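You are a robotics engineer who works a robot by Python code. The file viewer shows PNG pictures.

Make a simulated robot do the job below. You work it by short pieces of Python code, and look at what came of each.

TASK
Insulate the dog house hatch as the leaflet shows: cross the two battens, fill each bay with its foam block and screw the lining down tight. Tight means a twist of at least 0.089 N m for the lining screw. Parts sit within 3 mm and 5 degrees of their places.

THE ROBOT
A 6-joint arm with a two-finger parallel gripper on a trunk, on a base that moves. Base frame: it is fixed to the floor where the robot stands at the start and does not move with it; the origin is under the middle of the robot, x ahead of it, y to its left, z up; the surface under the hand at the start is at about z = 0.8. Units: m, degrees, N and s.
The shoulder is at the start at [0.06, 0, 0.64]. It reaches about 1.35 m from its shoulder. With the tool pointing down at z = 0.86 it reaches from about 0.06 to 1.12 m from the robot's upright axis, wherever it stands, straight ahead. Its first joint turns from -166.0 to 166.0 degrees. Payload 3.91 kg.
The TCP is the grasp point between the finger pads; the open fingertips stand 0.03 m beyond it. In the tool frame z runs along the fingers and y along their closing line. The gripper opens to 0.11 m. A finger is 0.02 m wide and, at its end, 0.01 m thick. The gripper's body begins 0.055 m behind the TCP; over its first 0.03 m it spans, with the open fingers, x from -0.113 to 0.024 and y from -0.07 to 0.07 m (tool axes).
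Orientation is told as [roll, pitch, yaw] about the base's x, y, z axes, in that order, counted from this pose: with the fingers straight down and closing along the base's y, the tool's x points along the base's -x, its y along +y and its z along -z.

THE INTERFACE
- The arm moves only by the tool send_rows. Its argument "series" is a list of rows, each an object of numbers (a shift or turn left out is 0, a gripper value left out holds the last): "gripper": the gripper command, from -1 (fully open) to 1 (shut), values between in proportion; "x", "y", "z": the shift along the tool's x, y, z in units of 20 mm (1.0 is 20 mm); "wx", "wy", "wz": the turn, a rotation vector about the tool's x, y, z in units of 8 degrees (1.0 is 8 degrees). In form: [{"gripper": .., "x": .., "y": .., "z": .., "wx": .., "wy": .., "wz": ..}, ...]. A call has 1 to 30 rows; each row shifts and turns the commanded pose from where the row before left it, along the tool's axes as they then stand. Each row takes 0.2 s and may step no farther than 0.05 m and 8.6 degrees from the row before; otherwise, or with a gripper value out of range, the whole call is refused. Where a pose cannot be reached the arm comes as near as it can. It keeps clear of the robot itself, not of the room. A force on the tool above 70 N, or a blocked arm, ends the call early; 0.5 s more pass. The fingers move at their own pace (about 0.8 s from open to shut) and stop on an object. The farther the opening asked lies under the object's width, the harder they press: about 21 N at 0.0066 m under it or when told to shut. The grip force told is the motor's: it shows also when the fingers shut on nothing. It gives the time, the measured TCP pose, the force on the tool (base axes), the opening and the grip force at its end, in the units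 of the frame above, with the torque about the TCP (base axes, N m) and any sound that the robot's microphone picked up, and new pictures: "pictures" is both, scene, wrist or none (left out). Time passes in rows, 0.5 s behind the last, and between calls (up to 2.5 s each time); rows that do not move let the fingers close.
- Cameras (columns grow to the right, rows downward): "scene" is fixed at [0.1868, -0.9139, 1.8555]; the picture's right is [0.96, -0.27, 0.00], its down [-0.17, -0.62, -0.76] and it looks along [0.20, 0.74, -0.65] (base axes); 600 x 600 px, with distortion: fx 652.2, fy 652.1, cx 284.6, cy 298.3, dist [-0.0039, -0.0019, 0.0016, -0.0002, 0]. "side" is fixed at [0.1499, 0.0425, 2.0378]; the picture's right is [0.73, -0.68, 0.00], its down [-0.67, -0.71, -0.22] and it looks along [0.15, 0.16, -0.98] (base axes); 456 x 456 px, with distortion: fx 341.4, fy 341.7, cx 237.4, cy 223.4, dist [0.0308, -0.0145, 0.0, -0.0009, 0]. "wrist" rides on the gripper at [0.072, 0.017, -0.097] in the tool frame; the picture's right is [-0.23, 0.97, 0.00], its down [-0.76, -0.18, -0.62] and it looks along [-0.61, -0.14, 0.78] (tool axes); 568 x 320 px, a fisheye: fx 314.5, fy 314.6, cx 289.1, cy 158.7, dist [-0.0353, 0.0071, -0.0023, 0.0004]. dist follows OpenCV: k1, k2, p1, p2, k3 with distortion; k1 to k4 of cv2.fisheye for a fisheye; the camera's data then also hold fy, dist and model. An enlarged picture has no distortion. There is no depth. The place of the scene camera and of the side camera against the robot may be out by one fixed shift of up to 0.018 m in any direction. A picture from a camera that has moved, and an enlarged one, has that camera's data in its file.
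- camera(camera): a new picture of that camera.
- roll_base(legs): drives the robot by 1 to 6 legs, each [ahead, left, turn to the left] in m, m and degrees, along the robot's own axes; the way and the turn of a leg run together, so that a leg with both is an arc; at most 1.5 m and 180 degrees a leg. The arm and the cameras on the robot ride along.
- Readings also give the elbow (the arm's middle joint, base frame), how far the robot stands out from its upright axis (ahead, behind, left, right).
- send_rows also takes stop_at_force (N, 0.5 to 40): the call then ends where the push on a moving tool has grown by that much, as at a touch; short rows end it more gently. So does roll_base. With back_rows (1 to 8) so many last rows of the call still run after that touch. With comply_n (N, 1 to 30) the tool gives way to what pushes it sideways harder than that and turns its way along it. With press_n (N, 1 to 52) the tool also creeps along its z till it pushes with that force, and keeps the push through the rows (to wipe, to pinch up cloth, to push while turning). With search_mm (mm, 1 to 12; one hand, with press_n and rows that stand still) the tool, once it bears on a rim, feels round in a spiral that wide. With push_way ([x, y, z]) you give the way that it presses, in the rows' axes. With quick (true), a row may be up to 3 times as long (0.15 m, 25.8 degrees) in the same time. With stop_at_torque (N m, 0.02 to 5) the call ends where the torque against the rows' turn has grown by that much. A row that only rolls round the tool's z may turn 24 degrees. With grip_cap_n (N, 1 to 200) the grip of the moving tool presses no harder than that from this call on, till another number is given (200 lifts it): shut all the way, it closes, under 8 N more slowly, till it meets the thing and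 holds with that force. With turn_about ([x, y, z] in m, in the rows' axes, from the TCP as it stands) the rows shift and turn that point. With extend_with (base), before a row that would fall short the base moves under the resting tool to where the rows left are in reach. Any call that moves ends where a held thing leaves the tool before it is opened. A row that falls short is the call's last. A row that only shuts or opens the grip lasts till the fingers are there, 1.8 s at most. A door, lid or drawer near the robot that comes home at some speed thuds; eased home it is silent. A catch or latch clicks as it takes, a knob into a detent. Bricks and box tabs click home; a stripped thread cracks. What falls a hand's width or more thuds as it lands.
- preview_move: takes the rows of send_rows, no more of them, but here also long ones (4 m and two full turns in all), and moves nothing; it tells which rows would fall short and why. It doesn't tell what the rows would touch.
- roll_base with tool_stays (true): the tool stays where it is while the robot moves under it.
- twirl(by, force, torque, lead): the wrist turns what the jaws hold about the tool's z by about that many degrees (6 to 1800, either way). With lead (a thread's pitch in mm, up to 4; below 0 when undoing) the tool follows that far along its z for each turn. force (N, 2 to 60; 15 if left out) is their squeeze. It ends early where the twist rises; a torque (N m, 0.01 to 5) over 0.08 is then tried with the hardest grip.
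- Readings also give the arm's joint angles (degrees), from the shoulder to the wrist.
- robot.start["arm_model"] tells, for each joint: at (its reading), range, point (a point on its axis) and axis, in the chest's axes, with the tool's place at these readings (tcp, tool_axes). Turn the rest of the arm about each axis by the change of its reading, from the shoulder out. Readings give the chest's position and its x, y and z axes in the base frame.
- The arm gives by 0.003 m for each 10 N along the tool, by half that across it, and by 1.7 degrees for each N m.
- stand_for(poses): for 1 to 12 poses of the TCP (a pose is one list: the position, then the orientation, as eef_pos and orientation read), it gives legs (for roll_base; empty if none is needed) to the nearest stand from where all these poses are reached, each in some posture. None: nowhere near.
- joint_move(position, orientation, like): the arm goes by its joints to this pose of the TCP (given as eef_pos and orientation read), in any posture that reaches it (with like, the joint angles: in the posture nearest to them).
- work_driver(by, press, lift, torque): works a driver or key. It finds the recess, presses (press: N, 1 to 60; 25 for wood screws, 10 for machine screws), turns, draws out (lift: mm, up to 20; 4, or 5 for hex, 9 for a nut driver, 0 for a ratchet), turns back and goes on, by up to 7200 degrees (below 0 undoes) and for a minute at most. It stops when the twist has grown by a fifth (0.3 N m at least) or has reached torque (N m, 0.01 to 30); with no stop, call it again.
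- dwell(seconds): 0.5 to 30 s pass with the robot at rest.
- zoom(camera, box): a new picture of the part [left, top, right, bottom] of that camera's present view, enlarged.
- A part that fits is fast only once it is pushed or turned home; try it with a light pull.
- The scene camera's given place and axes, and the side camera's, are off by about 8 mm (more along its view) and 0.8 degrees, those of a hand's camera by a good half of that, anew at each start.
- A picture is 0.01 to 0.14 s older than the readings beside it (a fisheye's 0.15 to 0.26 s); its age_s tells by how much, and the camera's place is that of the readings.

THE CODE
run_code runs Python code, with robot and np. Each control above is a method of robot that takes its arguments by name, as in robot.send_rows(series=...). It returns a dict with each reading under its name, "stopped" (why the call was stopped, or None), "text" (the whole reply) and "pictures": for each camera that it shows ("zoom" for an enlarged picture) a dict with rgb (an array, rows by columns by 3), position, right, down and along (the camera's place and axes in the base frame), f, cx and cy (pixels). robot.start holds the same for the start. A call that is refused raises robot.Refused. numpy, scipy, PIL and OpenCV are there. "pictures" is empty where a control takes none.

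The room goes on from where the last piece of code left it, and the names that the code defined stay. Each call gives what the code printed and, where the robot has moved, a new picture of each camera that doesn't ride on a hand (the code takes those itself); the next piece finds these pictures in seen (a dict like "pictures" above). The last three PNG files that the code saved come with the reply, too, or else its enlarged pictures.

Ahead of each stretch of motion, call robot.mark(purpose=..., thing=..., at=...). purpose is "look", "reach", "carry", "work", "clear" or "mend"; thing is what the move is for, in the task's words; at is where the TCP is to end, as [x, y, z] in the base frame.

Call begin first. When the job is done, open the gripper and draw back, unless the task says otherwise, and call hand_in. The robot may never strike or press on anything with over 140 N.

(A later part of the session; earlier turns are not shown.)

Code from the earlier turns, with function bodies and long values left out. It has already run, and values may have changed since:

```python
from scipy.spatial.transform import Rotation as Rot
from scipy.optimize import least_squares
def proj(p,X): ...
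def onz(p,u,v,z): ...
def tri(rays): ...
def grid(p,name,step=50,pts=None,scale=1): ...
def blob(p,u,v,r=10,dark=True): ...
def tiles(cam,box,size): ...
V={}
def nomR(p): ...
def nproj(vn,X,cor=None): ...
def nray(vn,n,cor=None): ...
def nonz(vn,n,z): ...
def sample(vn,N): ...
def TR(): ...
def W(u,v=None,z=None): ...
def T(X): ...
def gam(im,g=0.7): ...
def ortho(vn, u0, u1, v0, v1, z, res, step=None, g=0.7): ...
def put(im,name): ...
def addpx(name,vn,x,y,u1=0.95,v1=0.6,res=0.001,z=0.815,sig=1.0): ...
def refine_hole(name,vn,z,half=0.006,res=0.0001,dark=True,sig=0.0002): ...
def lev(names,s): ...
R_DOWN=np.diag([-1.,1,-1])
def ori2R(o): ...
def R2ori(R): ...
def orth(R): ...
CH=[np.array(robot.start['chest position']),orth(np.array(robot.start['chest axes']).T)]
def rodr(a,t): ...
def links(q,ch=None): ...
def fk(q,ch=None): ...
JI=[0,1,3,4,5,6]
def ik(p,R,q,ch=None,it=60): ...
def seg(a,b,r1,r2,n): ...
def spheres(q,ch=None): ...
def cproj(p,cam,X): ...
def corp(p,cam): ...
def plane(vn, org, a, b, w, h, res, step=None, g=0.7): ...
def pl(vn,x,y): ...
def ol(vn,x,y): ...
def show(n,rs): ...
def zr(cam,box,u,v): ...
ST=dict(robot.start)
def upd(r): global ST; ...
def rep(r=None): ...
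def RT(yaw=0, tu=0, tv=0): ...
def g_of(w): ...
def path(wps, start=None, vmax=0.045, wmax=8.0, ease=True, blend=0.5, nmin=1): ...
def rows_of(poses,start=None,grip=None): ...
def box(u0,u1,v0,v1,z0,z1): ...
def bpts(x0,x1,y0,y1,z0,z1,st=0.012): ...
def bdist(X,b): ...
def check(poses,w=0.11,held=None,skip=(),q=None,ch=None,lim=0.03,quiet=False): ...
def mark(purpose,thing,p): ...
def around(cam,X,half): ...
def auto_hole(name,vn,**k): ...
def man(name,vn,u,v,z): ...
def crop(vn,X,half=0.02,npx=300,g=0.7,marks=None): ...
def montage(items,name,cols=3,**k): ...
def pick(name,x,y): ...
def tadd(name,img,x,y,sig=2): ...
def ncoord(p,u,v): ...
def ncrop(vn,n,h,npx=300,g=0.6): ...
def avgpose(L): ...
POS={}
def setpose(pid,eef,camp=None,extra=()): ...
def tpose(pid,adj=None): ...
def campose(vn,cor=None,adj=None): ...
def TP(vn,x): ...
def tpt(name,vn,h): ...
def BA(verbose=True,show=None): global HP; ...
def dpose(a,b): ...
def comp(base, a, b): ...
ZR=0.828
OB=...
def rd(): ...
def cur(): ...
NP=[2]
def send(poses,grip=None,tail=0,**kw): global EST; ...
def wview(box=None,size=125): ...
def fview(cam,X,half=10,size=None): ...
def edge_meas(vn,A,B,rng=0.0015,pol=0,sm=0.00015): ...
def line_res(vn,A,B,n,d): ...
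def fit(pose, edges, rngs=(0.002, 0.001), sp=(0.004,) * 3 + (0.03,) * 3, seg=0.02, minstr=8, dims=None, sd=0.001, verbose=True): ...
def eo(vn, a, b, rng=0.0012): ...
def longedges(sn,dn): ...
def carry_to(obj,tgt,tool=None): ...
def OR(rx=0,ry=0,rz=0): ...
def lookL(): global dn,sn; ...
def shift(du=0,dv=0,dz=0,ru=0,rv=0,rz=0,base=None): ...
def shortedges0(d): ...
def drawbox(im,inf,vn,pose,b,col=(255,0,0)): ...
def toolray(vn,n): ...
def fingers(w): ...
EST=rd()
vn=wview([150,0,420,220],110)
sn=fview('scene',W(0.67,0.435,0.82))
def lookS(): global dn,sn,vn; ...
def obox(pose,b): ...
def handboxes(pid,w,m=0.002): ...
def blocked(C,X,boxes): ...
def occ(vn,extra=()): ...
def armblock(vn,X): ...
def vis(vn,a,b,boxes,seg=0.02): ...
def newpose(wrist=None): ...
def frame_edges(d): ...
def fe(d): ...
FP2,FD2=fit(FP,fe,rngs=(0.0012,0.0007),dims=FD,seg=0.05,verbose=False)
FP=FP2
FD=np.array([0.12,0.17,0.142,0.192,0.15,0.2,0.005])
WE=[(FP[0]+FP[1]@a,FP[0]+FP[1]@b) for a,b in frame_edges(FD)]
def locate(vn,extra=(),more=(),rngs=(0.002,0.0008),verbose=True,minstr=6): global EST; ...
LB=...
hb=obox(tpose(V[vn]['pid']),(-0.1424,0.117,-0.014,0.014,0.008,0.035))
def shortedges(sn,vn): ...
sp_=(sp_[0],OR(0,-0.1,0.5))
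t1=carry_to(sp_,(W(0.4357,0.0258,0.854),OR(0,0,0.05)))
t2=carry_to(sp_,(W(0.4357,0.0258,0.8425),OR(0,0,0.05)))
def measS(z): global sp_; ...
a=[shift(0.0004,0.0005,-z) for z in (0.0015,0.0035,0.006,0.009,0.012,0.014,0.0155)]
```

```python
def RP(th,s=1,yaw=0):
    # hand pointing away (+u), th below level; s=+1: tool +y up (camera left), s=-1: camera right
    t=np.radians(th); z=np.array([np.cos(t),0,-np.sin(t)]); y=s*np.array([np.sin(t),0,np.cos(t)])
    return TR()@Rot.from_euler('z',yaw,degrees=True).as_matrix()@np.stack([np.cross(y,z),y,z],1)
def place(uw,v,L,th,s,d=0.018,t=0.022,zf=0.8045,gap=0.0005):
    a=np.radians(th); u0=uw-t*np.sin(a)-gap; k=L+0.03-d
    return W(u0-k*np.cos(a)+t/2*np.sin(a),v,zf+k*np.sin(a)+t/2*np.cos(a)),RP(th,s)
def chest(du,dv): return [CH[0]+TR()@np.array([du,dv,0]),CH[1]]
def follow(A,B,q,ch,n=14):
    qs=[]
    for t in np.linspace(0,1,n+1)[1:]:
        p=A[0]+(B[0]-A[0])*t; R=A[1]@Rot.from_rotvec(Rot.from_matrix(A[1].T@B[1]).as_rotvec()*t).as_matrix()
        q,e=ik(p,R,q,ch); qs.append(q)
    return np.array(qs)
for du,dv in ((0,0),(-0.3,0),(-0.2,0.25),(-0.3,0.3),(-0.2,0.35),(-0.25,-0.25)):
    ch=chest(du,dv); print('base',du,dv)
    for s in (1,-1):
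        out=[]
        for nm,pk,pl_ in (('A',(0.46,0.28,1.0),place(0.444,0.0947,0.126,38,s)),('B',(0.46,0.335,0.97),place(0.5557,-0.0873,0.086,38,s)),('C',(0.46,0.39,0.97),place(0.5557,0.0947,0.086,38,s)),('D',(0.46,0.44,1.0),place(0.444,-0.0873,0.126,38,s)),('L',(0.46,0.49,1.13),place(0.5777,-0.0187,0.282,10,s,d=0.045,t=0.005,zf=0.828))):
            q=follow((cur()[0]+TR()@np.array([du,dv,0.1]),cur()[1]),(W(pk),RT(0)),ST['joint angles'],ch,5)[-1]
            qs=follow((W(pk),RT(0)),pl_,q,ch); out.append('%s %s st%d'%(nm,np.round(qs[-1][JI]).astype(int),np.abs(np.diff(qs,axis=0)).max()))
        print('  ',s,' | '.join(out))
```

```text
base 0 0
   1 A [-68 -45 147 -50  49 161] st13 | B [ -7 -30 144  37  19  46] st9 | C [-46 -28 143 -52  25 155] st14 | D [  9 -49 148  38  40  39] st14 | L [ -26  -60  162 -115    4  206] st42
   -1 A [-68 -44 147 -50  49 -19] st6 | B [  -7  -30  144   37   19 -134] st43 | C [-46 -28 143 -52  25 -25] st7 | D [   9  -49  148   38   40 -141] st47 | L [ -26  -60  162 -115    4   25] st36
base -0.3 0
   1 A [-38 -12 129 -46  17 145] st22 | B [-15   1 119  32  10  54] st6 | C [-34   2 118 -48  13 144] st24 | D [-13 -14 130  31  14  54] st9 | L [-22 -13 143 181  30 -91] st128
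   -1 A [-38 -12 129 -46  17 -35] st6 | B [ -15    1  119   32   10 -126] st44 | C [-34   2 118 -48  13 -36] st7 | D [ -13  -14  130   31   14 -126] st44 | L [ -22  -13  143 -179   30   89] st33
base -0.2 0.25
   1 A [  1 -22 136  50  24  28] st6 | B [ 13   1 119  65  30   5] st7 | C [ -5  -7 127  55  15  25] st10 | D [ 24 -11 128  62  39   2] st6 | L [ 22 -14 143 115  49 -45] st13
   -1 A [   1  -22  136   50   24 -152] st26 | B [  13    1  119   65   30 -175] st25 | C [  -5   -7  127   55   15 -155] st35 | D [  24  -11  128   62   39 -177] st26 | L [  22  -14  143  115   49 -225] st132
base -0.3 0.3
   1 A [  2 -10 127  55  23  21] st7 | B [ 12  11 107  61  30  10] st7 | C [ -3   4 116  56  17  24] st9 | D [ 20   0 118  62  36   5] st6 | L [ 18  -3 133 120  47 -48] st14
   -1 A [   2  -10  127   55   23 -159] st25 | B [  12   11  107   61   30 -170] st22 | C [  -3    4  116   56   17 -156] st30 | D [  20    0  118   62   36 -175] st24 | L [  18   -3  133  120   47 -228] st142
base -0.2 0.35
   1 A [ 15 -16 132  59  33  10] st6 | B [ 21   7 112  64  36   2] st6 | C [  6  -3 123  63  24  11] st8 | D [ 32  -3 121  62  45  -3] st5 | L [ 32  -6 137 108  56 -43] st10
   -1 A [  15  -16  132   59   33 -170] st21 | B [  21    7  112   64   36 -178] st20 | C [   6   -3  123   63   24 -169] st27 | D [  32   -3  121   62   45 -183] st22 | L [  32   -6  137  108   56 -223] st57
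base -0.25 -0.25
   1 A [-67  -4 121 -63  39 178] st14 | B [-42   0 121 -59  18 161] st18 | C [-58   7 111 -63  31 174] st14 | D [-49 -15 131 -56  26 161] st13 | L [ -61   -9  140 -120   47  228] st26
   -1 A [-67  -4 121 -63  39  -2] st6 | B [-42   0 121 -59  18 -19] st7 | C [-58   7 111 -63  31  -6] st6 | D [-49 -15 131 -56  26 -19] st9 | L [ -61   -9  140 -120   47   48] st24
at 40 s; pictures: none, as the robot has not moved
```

```python
mark('clear','short batten',shift(dz=0.16)[0])
r=upd(robot.send_rows(series=[{'gripper':g_of(0.04)}])); EST=rd()
a=path([shift(dz=0.06),shift(0.04,-0.02,0.175)]); check(a,w=0.04)
r=send(a)
d=TR()@np.array([-0.2,0.35,0]); print(d)
mark('reach','foam block',W(0.46,0.28,0.947))
r=upd(robot.roll_base(legs=[[float(d[0]),float(d[1]),0]])); EST=rd(); rep(r); print(r['robot x, y, heading'],r['chest position'])
newpose()
sn=fview('scene',[W(0.28,0.19,0.83),W(0.59,0.19,0.83),W(0.28,-0.22,0.83),W(0.59,-0.22,0.83)],3); dn=fview('side',[W(0.28,0.19,0.83),W(0.59,0.19,0.83),W(0.28,-0.22,0.83),W(0.59,-0.22,0.83)],3)
put(ortho(dn,0.27,0.60,-0.24,0.2,ZR,0.0004,0.05),'a.png')
```

```text
6 rows; q end [-26. -18.   0. 113.  -0.  85.   5.] min [-30. -21.   0. 113.  -0.  69.   5.] max [-26. -18.   0. 131.  -0.  85.   8.] maxstep 4.0
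  near: {'fing-table': (28, 0), 'fing-frame': (-9, 0), 'fing-jig': (15, 0)}
t 41.9 stop None | uvz [ 461.8    5.9 1011. ] ori(tab) [-0.2   0.2  -0.29] F(tab) [-1.2 -0.4 -0.7] Tq [ 0.03  0.05 -0.03] w 0.0403 gf 0.0 q [-25.8, -18.4, 0.0, 113.2, -0.1, 85.2, 4.6]
   extra {"joints allow a turn about the tool's z of": [160.0, -170.0]}
[-0.3148  0.2519  0.    ]
t 44.4 stop None | uvz [ 269.5  350.4 1012.8] ori(tab) [-0.1  -0.1  -0.69] F(tab) [ 0.5  0.2 -0.4] Tq [0.01 0.04 0.01] w 0.0403 gf 0.0 q [-25.8, -18.2, 0.0, 113.1, -0.2, 85.2, 4.6]
[-0.3069, 0.2519, -0.3] [-0.2476, 0.2495, 0.6402]
at 44 s; pictures: scene, side, a.png
```

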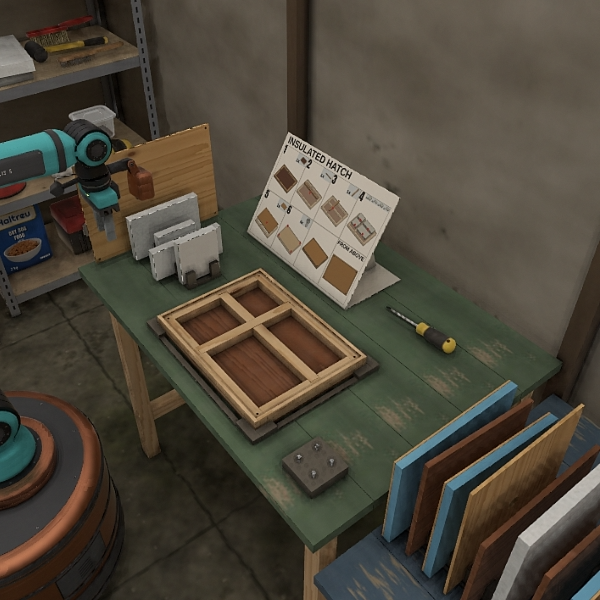

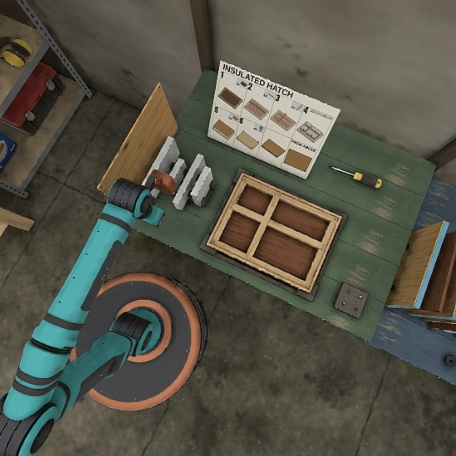

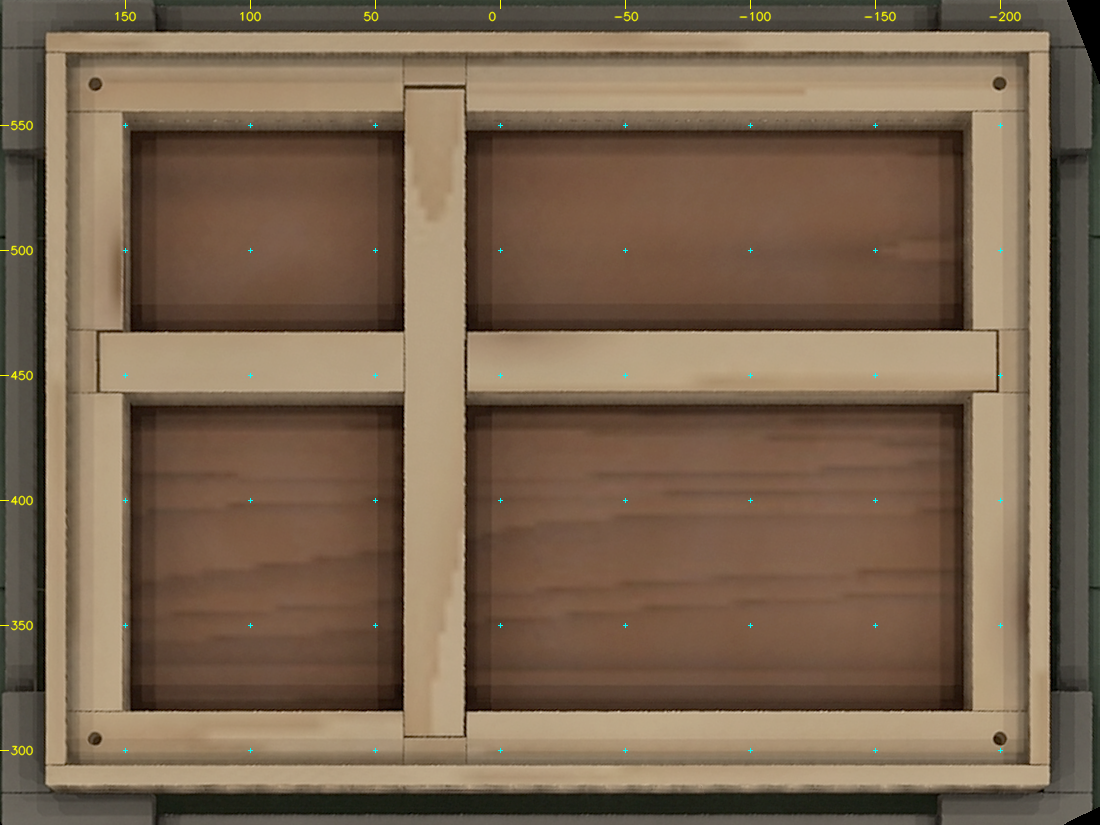

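```python
for vn_ in (dn,sn):
    print(vn_,'long',[[float(eo(vn_,[u,v0,ZR],[u,v1,ZR])[0]) for v0,v1 in ((0.045,0.145),(-0.18,0.005))] for u in (0.4437,0.4677)],'short',[[float(eo(vn_,[u0,v,ZR],[u1,v,ZR])[1]) for u0,u1 in ((0.325,0.435),(0.475,0.55))] for v in (0.0142,0.0382)])
def box_edges(h):
    E=[]
    for ax in range(3):
        o=[i for i in range(3) if i!=ax]
        for s0 in (1,-1):
            for s1 in (1,-1):
                a=np.zeros(3); a[o[0]]=s0*h[o[0]]; a[o[1]]=s1*h[o[1]]; b=a.copy(); a[ax]=-h[ax]+0.002; b[ax]=h[ax]-0.002
                E.append((a,b,o,(s0,s1)))
    return E
def fitbox(pose,dims,views,others=(),rngs=(0.002,0.0008),sd=0.001,minstr=4,seg=0.02,hand=True,sp=(0.004,)*3+(0.03,)*3,img=None,half=None,verbose=True):
    segs=[]; h=np.array(dims)/2
    for vn_ in views:
        C,_=campose(vn_); c=(C-pose[0])@pose[1]; B=(occ(vn_) if hand else [])+list(others)
        for j,(a,b,o,s) in enumerate(box_edges(h)):
            m=(a+b)/2; dd=(c-m)/np.linalg.norm(c-m); f=[s[k]*dd[o[k]] for k in (0,1)]
            if max(f)<=0.02: continue
            # skip edges whose face is seen so edge-on that two edges merge
            if any(abs(f[k])*2*h[o[1-k]]<0.0015 for k in (0,1)): continue
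            segs+=[(vn_,j,t0,t1) for t0,t1 in vis(vn_,pose[0]+pose[1]@a,pose[0]+pose[1]@b,B,seg)]
    def E(d):
        e=box_edges(np.array(d)/2); return [(v,e[j][0]+(e[j][1]-e[j][0])*t0,e[j][0]+(e[j][1]-e[j][0])*t1) for v,j,t0,t1 in segs]
    p0,R0=pose; d0=np.array(dims,float); x=np.zeros(9)
    def P(x): return p0+TR()@x[:3],TR()@Rot.from_rotvec(x[3:6]).as_matrix()@TR().T@R0
    for rng in rngs:
        p,R=P(x); ob=[]
        for j,(v,a,b) in enumerate(E(d0+x[6:])):
            m=edge_meas(v,p+R@a,p+R@b,rng)
            if m is not None and m[1]>minstr: ob.append((j,v,m[0],m[3]))
        cp={v:campose(v) for v in views}; Cs=np.array([cp[o[1]][0] for o in ob]); Rs=np.array([cp[o[1]][1] for o in ob]); Ns=np.array([o[2] for o in ob]); Ds=np.array([o[3] for o in ob]); J=[o[0] for o in ob]
        def f(x):
            p,R=P(x); e=E(d0+x[6:]); A=np.array([e[j][1] for j in J])@R.T+p; B=np.array([e[j][2] for j in J])@R.T+p
            a=np.einsum('ni,nij->nj',A-Cs,Rs); b=np.einsum('ni,nij->nj',B-Cs,Rs); a=a[:,:2]/a[:,2:]; b=b[:,:2]/b[:,2:]; t=b-a; t/=np.linalg.norm(t,axis=1)[:,None]
            return np.r_[(-(Ns-a)[:,0]*t[:,1]+(Ns-a)[:,1]*t[:,0])*Ds/max(0.0002,rng/6),x[:6]/sp,x[6:]/sd]
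        s=least_squares(f,x,loss='soft_l1' if rng>0.001 else 'cauchy',x_scale=0.001); x=s.x
    r=f(x)[:len(ob)]*max(0.2,rng/0.006); sdv=np.sqrt(np.diag(np.linalg.inv(s.jac.T@s.jac))); p,R=P(x)
    if verbose: print('box',len(ob),'/',len(segs),'med',np.round(np.median(np.abs(r)),2),'pos',np.round(T(p)*1e3,2),'rot',np.round(Rot.from_matrix(TR().T@R).as_euler('xyz',degrees=True),2),'dims',np.round((d0+x[6:])*1e3,1),'sd',np.round(sdv[:3]*1e3,2),np.round(np.degrees(sdv[3:6]),2))
    if img:
        ims=[]; hh=(d0+x[6:])/2
        for v in views:
            im,inf=crop(v,p,half=half or np.linalg.norm(hh)*1.1,npx=560 if len(views)<3 else 440)
            drawbox(im,inf,v,(p,R),(-hh[0],hh[0],-hh[1],hh[1],-hh[2],hh[2])); ims.append(im)
        put(np.hstack(ims),img)
    return (p,R),d0+x[6:]
def tb(k): b=OB[k]; return (W(b[0]),TR()@b[1],b[2])
F0={'A':([0.4608,0.279,0.871],[0.111,0.022,0.126]),'B':([0.4605,0.3348,0.8515],[0.201,0.022,0.086]),'C':([0.4608,0.3895,0.8515],[0.111,0.022,0.086]),'D':([0.4605,0.4445,0.872],[0.201,0.022,0.126])}
FO={}
for k,(c,d) in F0.items():
    oth=[tb(j) for j in 'ABCD' if j!=k]+[tb('rack')]
    FO[k]=fitbox((W(c),OR()),d,['scene0','side0','w0'] if k!='D' else ['scene0','side1','w0'],oth,img='a.png' if k=='A' else ('b.png' if k=='D' else None))
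put(np.vstack([plane(v_,[0.66,0.49,1.11],[-1,0,0],[0,0,-1],0.41,0.33,0.0006,0.05) for v_ in ('side1','scene1')]),'c.png')
```

```text
side14 long [[443.48, 443.82], [467.29, 467.65]] short [[14.31, 14.13], [38.51, 38.28]]
scene14 long [[443.27, 443.68], [466.99, 467.4]] short [[14.26, 14.08], [38.02, 37.79]]
box 82 / 87 med 0.12 pos [460.48 279.6  871.79] rot [-0.31  0.01  0.23] dims [109.6  23.1 126.4] sd [0.07 0.08 0.23] [0.09 0.08 0.09]
box 83 / 96 med 0.08 pos [460.36 334.68 852.99] rot [-0.12 -0.02 -0.03] dims [199.7  23.   84.2] sd [0.08 0.05 0.15] [0.07 0.08 0.03]
box 57 / 61 med 0.12 pos [460.74 389.72 851.78] rot [ 0.1  -0.17 -0.04] dims [109.4  23.1  86.6] sd [0.16 0.18 0.78] [0.25 0.16 0.11]
box 94 / 117 med 0.1 pos [460.28 444.39 872.13] rot [-0.07 -0.    0.05] dims [200.   22.9 126. ] sd [0.07 0.08 0.24] [0.08 0.07 0.05]
at 44 s; pictures: a.png, b.png, c.png
```

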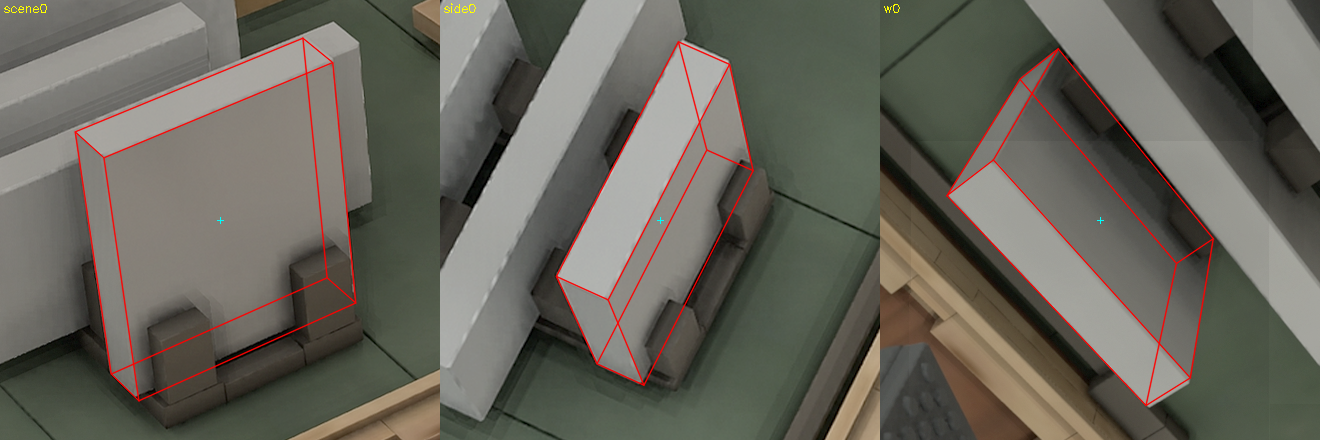

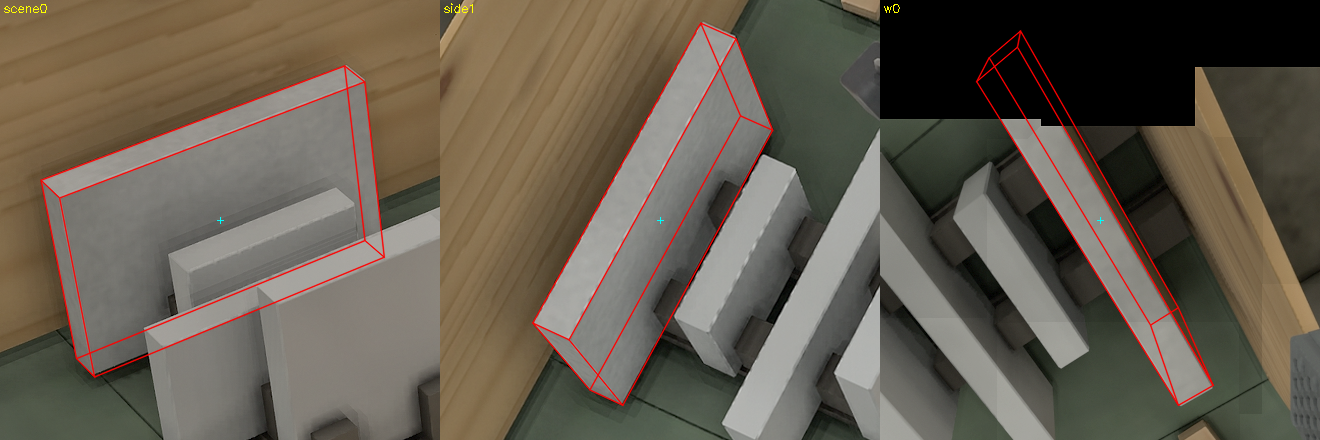

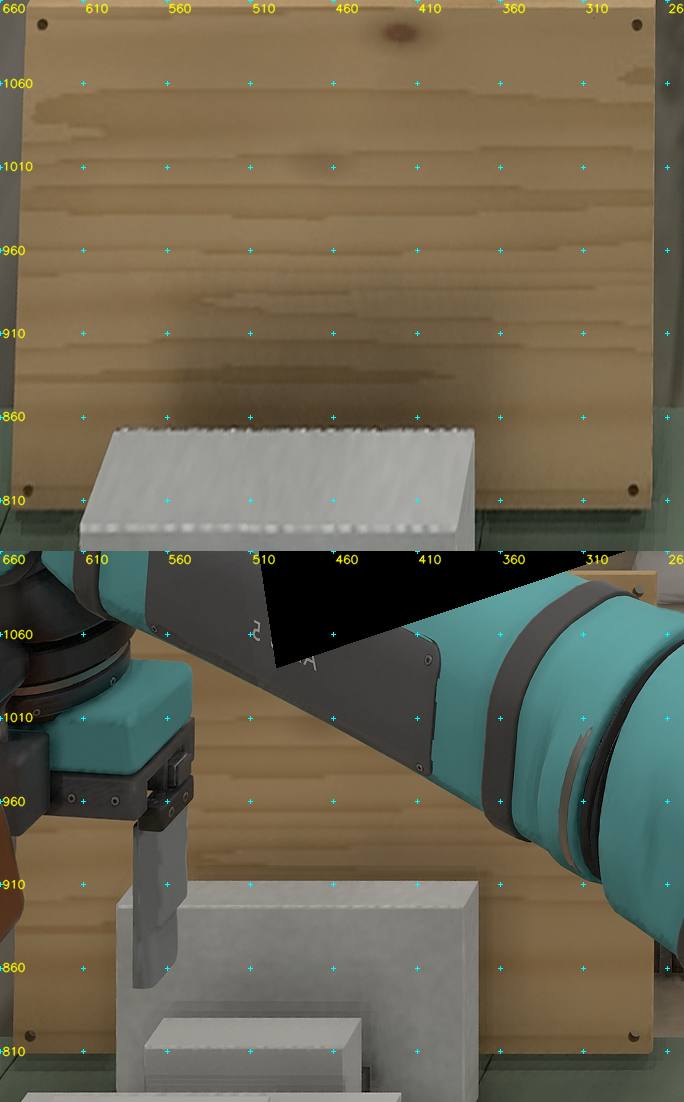

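```python
hv=(W(0.4605,0.2796,0.985),RT(0))
a=path([(W(0.43,0.285,1.015),RT(0)),hv]); check(a,w=0.042)
r=send(a,grip=g_of(0.042))
vn=wview([40,0,500,220],125); grid(V[vn]['tiles'][-1],'a.png',scale=2)
put(ortho(vn,0.38,0.60,0.22,0.48,0.9345,0.0003,0.02),'b.png')
put(ortho(vn,0.28,0.62,-0.05,0.25,ZR,0.0004,0.02),'c.png')
```

```text
7 rows; q end [-18.   1.   0.  99.  -0.  81.  -4.] min [-25. -16.   0.  99.  -0.  81.  -4.] max [-18.   1.   0. 112.  -0.  85.   4.] maxstep 3.0
  near: {'fing-A': (22, 6)}
t 47.1 stop None | uvz [460.8 281.4 983.3] ori(tab) [-0.   -0.1  -0.19] F(tab) [-0.6 -0.3 -0.5] Tq [ 0.02 -0.02 -0.01] w 0.0421 gf 0.1 q [-18.0, 0.5, 0.0, 99.0, -0.1, 80.4, -3.7]
   extra {"joints allow a turn about the tool's z of": [170.0, -160.0]}
at 47 s; pictures: scene, side, a.png, b.png, c.png
```

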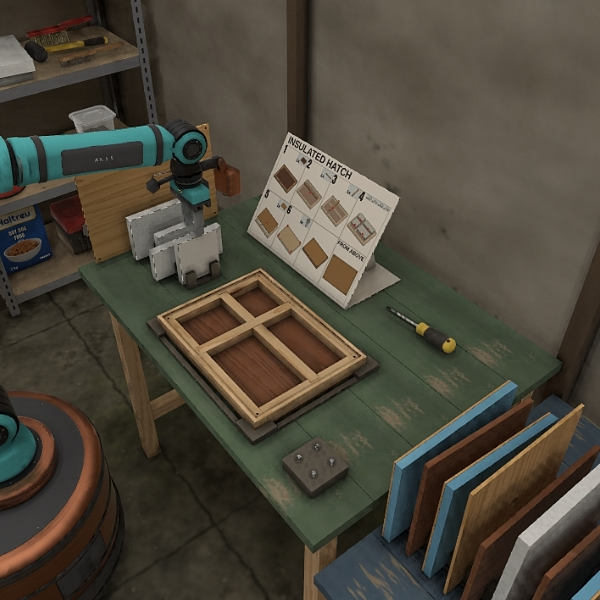

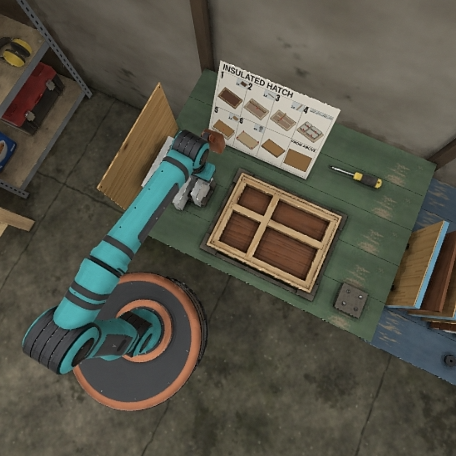

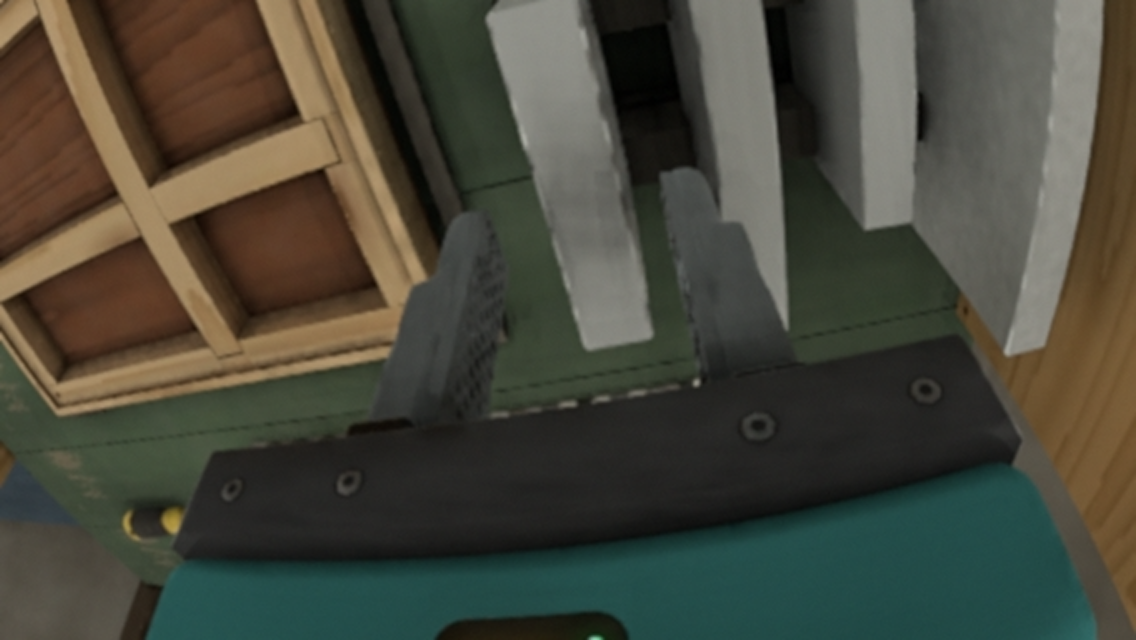

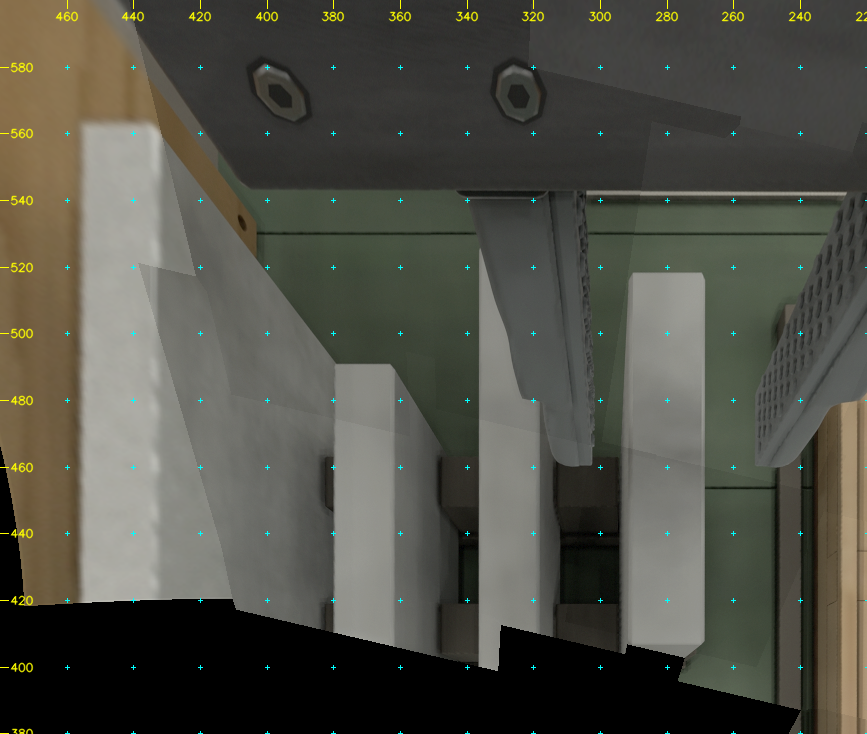

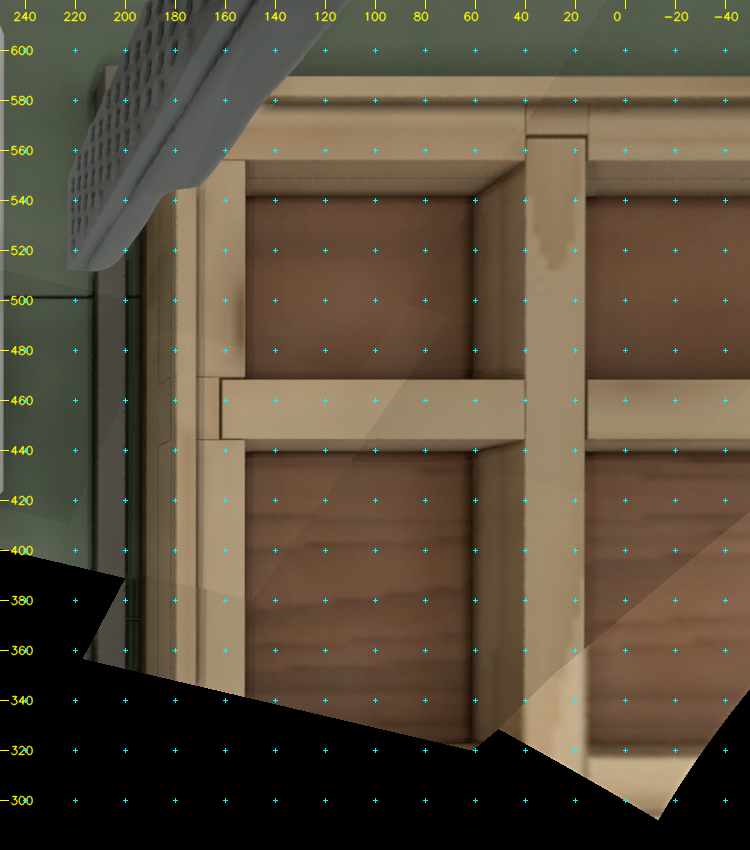

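```python
WE+=[(W(u,v0,ZR),W(u,v1,ZR)) for u in (0.44355,0.46735) for v0,v1 in ((-0.185,0.01),(0.042,0.148))]+[(W(u0,v,ZR),W(u1,v,ZR)) for v in (0.0142,0.03815) for u0,u1 in ((0.32,0.44),(0.472,0.552))]
locate(vn,[tb('A')],rngs=(0.003,0.0015,0.0008))
FA=fitbox(FO['A'][0],[0.11,0.023,0.125],[vn],[tb('rack')],sd=0.0002,sp=(0.004,0.004,0.0005,0.003,0.003,0.02),rngs=(0.003,0.001))
c=T(FA[0][0])
g=(W(c[0],c[1],0.9465),RT(0.1))
r=send(path([g],vmax=0.02),grip=g_of(0.036))
r=upd(robot.send_rows(series=[{'gripper':1.0}],grip_cap_n=10)); rep(r)
vn=wview([40,0,450,220],125); grid(V[vn]['tiles'][-1],'a.png',scale=2)
locate(vn,[tb('A')],rngs=(0.003,0.0015,0.0008))
sn=fview('scene',W(0.46,0.28,0.88)); dn=fview('side',W(0.46,0.28,0.88))
FA=fitbox(FO['A'][0],[0.11,0.023,0.125],[vn,sn,dn],[tb('rack')],sd=0.0002,img='b.png')
def inhand(obj,tool=None):
    p,R=tool or cur(); return R.T@(obj[0]-p),R.T@obj[1]
IH=inhand(FA[0]); print(IH[0]*1e3,Rot.from_matrix(IH[1]@R_DOWN).as_euler('xyz',degrees=True))
```

```text
locate 126 med 0.08 adj [-1.77  0.29  2.48] [0.04 0.05 0.05] sd [0.18 0.13 0.25] -> tcp [459.35 280.73 985.85] [ 0.08 -0.15 -0.16]
box 13 / 29 med 0.02 pos [461.17 280.02 871.85] rot [-0.27  0.01 -0.01] dims [110.   23.5 125. ] sd [0.34 0.17 0.51] [0.17 0.17 0.18]
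t 48.3 stop None | uvz [462.7 277.5 943.8] ori(tab) [-0.3   0.2   0.31] F(tab) [ 1.2 -0.5  0. ] Tq [0.01 0.02 0.02] w 0.0358 gf 0.0 q [-18.0, 1.2, 0.0, 102.3, -0.4, 76.7, -4.1]
   extra {"joints allow a turn about the tool's z of": [170.0, -160.0]}
t 49.7 stop None | uvz [462.9 277.8 943.7] ori(tab) [-0.1   0.2   0.21] F(tab) [-0.8 -0.2 -0.5] Tq [-0.03  0.01  0.  ] w 0.0222 gf 9.8 q [-17.9, 1.2, 0.0, 102.3, -0.2, 76.6, -4.2]
   extra {'mean force': [-0.08, 0.05, -0.07], "joints allow a turn about the tool's z of": [170.0, -160.0]}
locate 122 med 0.1 adj [-1.84  1.41  1.43] [-0.07  0.02  0.15] sd [0.19 0.13 0.24] -> tcp [461.32 279.64 945.38] [-0.13  0.13  0.34]
box 48 / 58 med 0.11 pos [461.11 280.05 871.79] rot [-0.07  0.07  1.68] dims [110.5  23.  125.1] sd [0.16 0.33 0.3 ] [0.17 0.12 0.36]
[ 0.0415  0.5837 73.5815] [-0.0613 -0.0595 -1.3413]
at 50 s; pictures: scene, side, a.png, b.png
```

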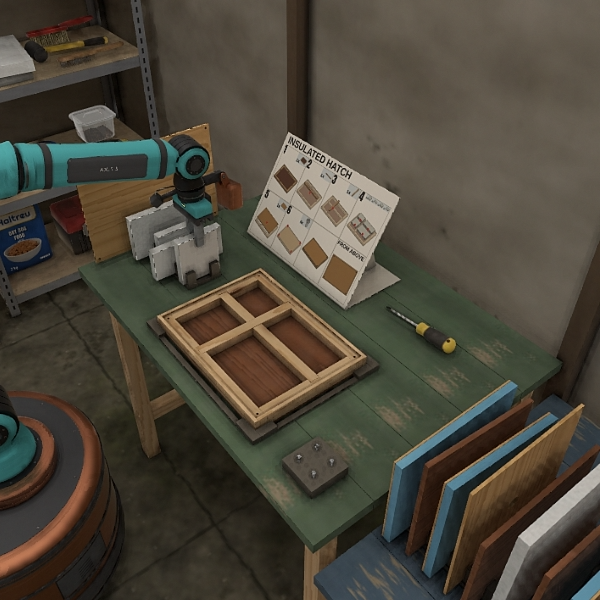

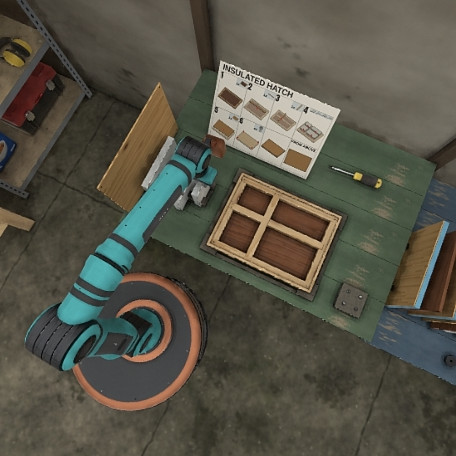

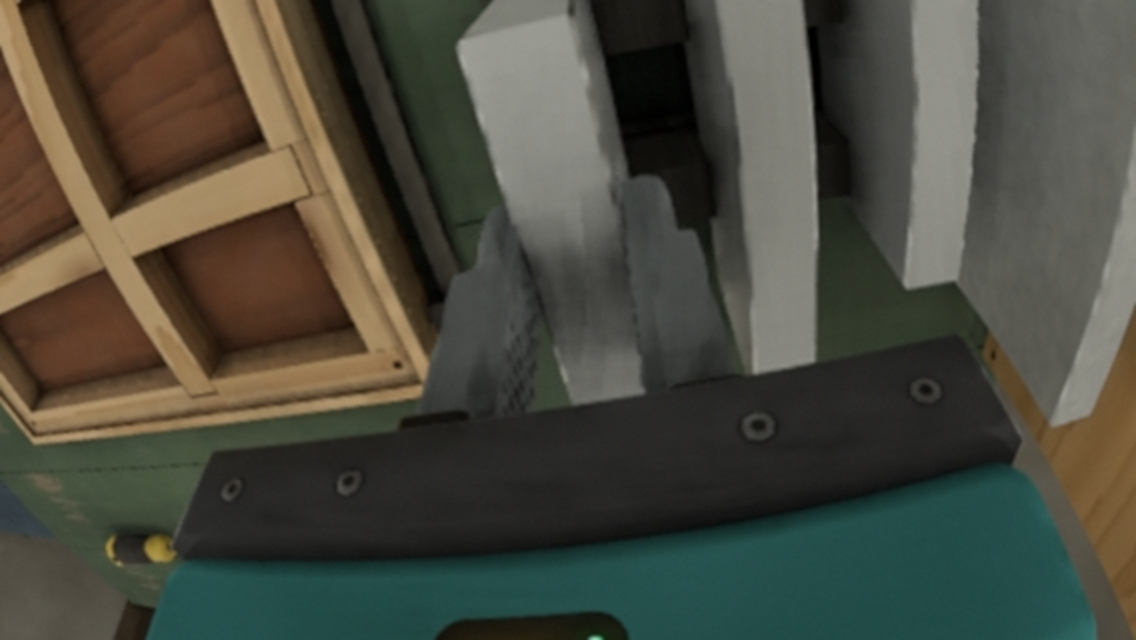

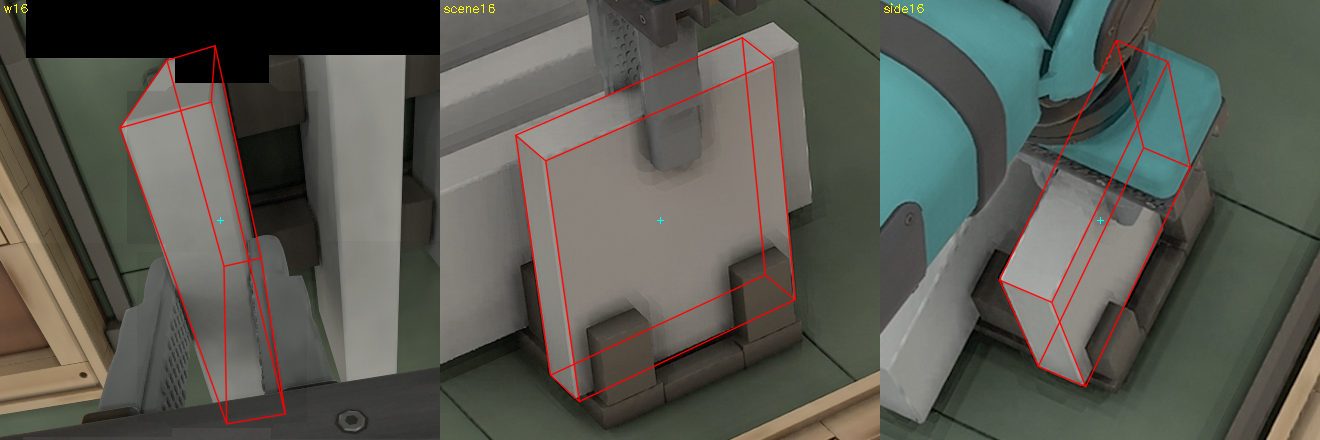

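```python
TF=0.023
def foam_pose(uw,v,H,th,zlow,gap=0.0015):
    a=np.radians(th); u0=uw-TF*np.sin(a)-gap
    return W(u0-H/2*np.cos(a)+TF/2*np.sin(a),v,zlow+H/2*np.sin(a)+TF/2*np.cos(a)),RP(th,1)@R_DOWN
def tool_for(obj,ih):
    R=obj[1]@ih[1].T; return obj[0]-R@ih[0],R
def heldpts(ih,d): return bpts(-d[0]/2,d[0]/2,-d[1]/2,d[1]/2,-d[2]/2,d[2]/2)@ih[1].T+ih[0]
IH=(np.array([0.0,0,0.0736]),R_DOWN); DIM=[0.11,0.023,0.125]
BAY={'A':(0.44355,0.0947),'C':(0.5557,0.0947),'B':(0.5557,-0.0873),'D':(0.44355,-0.0873)}
OB.pop('A')
fh=foam_pose(*BAY['A'],0.125,38,0.832,gap=0.003); hv=tool_for(fh,IH); print(T(hv[0]))
up=shift(dz=0.085)
a=path([up,(hv[0]+W(0.01,0.01,0.045),RP(44,1,6)),hv],blend=[0.45,0.5]); check(a,w=0.023,held=heldpts(IH,DIM),lim=0.025)
for p,R in a[:5]: print(np.round(T(p+R@[0,0,0.136])*1e3))
```

```text
[0.3262 0.0947 0.9249]
16 rows; q end [ 15. -19.   0. 131.  55.  35.  16.] min [-18. -19.   0.  96.  -0.  35.  -4.] max [ 15.   1.   0. 131.  55.  83.  25.] maxstep 7.0
  near: {'held-rack': (-18, 0), 'held-frame': (-3, 15), 'held-jig': (21, 15)}
[461. 279. 831.]
[461. 279. 875.]
[458. 272. 890.]
[455. 263. 886.]
[453. 254. 882.]
at 50 s; pictures: none, as the robot has not moved
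```

```python
mark('carry','foam block',tool_for(foam_pose(*BAY['A'],0.125,38,0.805),IH)[0])
r=send(a)
def lookF(obj,dim,img='b.png',wrist=True,rngs=(0.003,0.0015,0.0008),hand=True):
    global vn,sn,dn
    hh=np.array(dim)/2; cs=np.array([[x,y,z] for x in (-1,1) for y in (-1,1) for z in (-1,1)])*hh@obj[1].T+obj[0]
    if wrist:
        vn=wview([0,0,400,240],125); locate(vn,[(obj[0],obj[1],hh+0.003)],rngs=(0.003,0.0015,0.0008))
    else: newpose()
    sn=fview('scene',cs,6); dn=fview('side',cs,6)
    rails=[(W(0.4357,-0.0187+s*0.185,0.816),TR(),np.array([0.15,0.015,0.012])) for s in (1,-1)]+[(W(0.4357+s*0.135,-0.0187,0.816),TR(),np.array([0.015,0.2,0.012])) for s in (1,-1)]+[(W(0.45545,-0.0187,0.816),TR(),np.array([0.012,0.17,0.012])),(W(0.4357,0.0262,0.816),TR(),np.array([0.12,0.012,0.012]))]
    f=fitbox(obj,dim,[sn,dn],rails,rngs=rngs,sd=0.0002,img=img,hand=hand)
    desc(f[0],dim); return f[0]
def desc(o,dim):
    hh=np.array(dim)/2
    for nm,(y,z) in (('far bottom',(-1,-1)),('far top',(1,-1)),('near bottom',(-1,1)),('near top',(1,1))):
        print('  ',nm,[np.round(T(o[0]+o[1]@(hh*[x,y,z]))*1e3,1) for x in (-1,1)])
fo=lookF(fh,DIM); grid(V[vn]['tiles'][-1],'a.png',scale=2)
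ih=inhand(fo); print(ih[0]*1e3,Rot.from_matrix(ih[1]@R_DOWN).as_euler('xyz',degrees=True))
```

```text
t 54.1 stop None | uvz [327.7  92.3 921.1] ori(tab) [ 51.9   -0.1  -89.99] F(tab) [-0.1  0.6 -0.2] Tq [0.   0.   0.01] w 0.0222 gf 10.0 q [14.8, -18.2, 0.0, 130.9, 55.3, 34.7, 15.3]
   extra {"joints allow a turn about the tool's z of": [150.0, -180.0]}
locate 54 med 0.1 adj [-0.61  1.14 -0.09] [-0.26  0.06 -0.25] sd [0.15 0.13 0.4 ] -> tcp [328.54  93.48 921.91] [ 51.92  -0.37 -90.37]
box 37 / 37 med 0.06 pos [383.56  93.3  878.2 ] rot [ 52.58  -0.1  -90.4 ] dims [111.5  21.4 125.1] sd [0.14 0.13 0.19] [0.13 0.13 0.1 ]
   far bottom [array([426.6, 147.9, 831. ]), array([425.8,  37.9, 831.2])]
   far top [array([440.6, 147.9, 849.3]), array([439.8,  37.9, 849.5])]
   near bottom [array([327.3, 148.7, 907. ]), array([326.6,  38.7, 907.1])]
   near top [array([341.3, 148.7, 925.2]), array([340.5,  38.7, 925.4])]
[ 0.4681 -0.4642 70.262 ] [-0.6592  0.1469  0.2286]
at 54 s; pictures: scene, side, b.png, a.png
```

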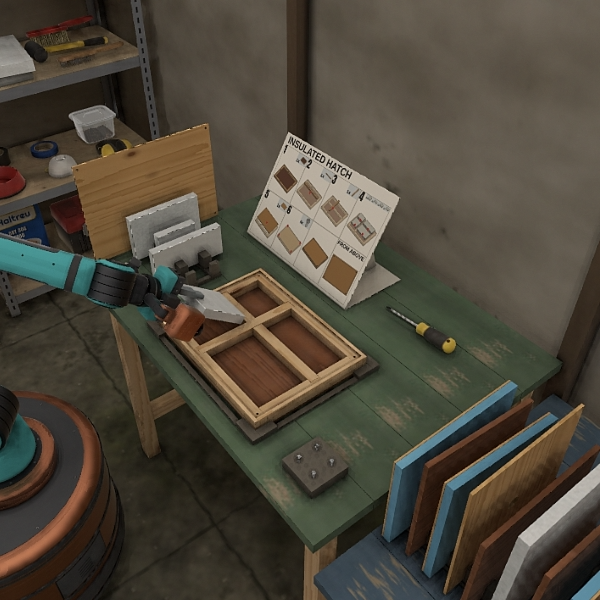

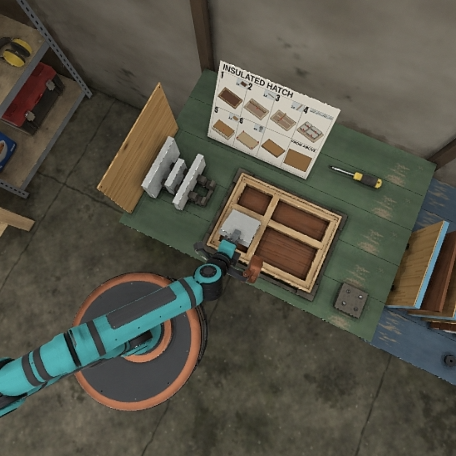

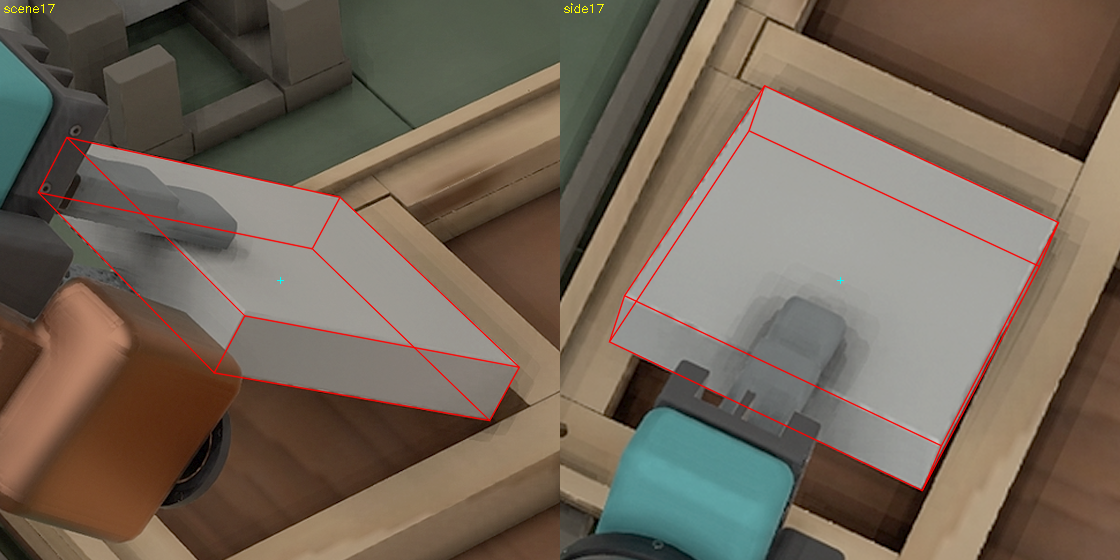

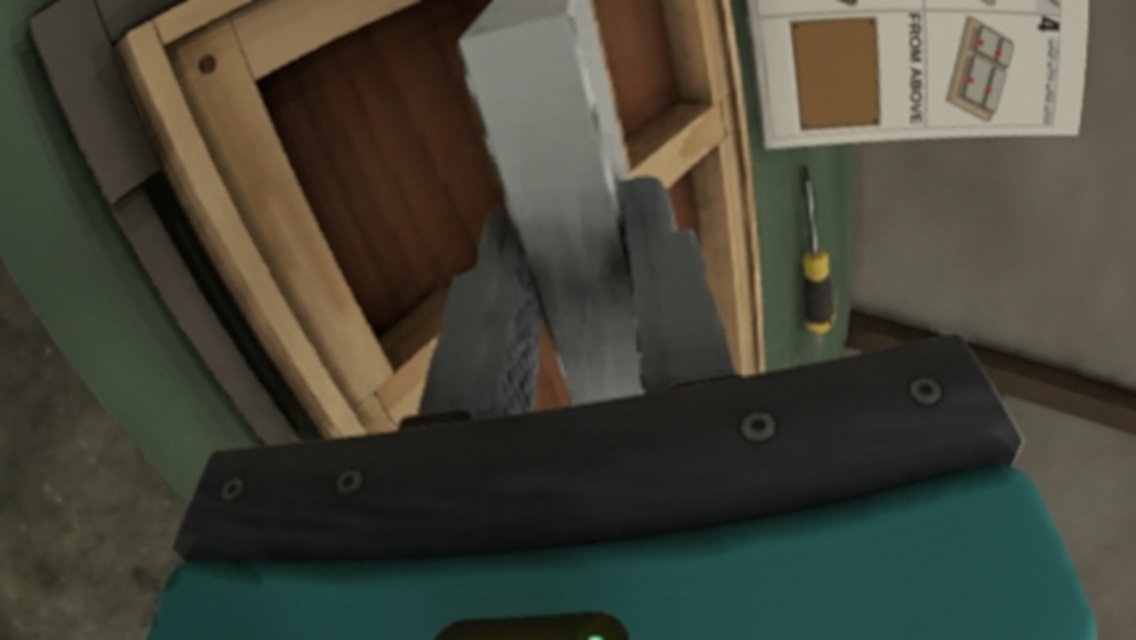

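```python
def tilt_of(o): return 90-np.degrees(np.arccos(o[1][2,2]))
def insert(fo,bay,H,gap=0.0012,zlow=0.8045,f=3):
    th=tilt_of(fo); zl=T(fo[0]+fo[1]@[0,-TF/2,-H/2])[2]
    t1=carry_to(fo,foam_pose(*bay,H,th,zl-0.0008,gap)); t2=carry_to(fo,foam_pose(*bay,H,th,zl-0.003,gap)); t3=carry_to(fo,foam_pose(*bay,H,th,zlow,gap))
    r=send([t1,t2]+path([t3],start=t2,vmax=0.005,ease=False),stop_at_force=f)
    return foam_pose(*bay,H,th,zlow,gap)
ft=insert(fo,BAY['A'],0.125)
fo=lookF(ft,[0.111,0.022,0.125],wrist=False)
```

```text
t 55.5 stop stopped in row 4: the force on the tool changed by as much as was asked; the commanded pose now lies on the row's line, as far along as the tool got | uvz [330.8  96.  919.6] ori(tab) [ 52.    -0.2  -89.59] F(tab) [-0.2  1.3 -0.1] Tq [ 0.01 -0.03 -0.04] w 0.0222 gf 9.9 q [14.6, -18.0, 0.0, 131.2, 56.1, 34.5, 14.2]
   extra {"joints allow a turn about the tool's z of": [150.0, -180.0], 'stopped in row 4': "the force on the tool changed by as much as was asked; the commanded pose now lies on the row's line, as far along as the tool got"}
box 12 / 32 med 0.05 pos [390.21  95.97 841.92] rot [ 53.17  -1.46 -89.88] dims [111.  22. 125.] sd [0.22 0.8  0.57] [0.88 0.2  0.28]
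   far bottom [array([433.5, 150.4, 794.3]), array([433.8,  39.4, 797.1])]
   far top [array([446.7, 150.8, 811.9]), array([446.9,  39.9, 814.7])]
   near bottom [array([333.5, 152.1, 869.2]), array([333.7,  41.1, 872. ])]
   near top [array([346.7, 152.5, 886.8]), array([346.9,  41.6, 889.6])]
at 55 s; pictures: scene, side, b.png
```

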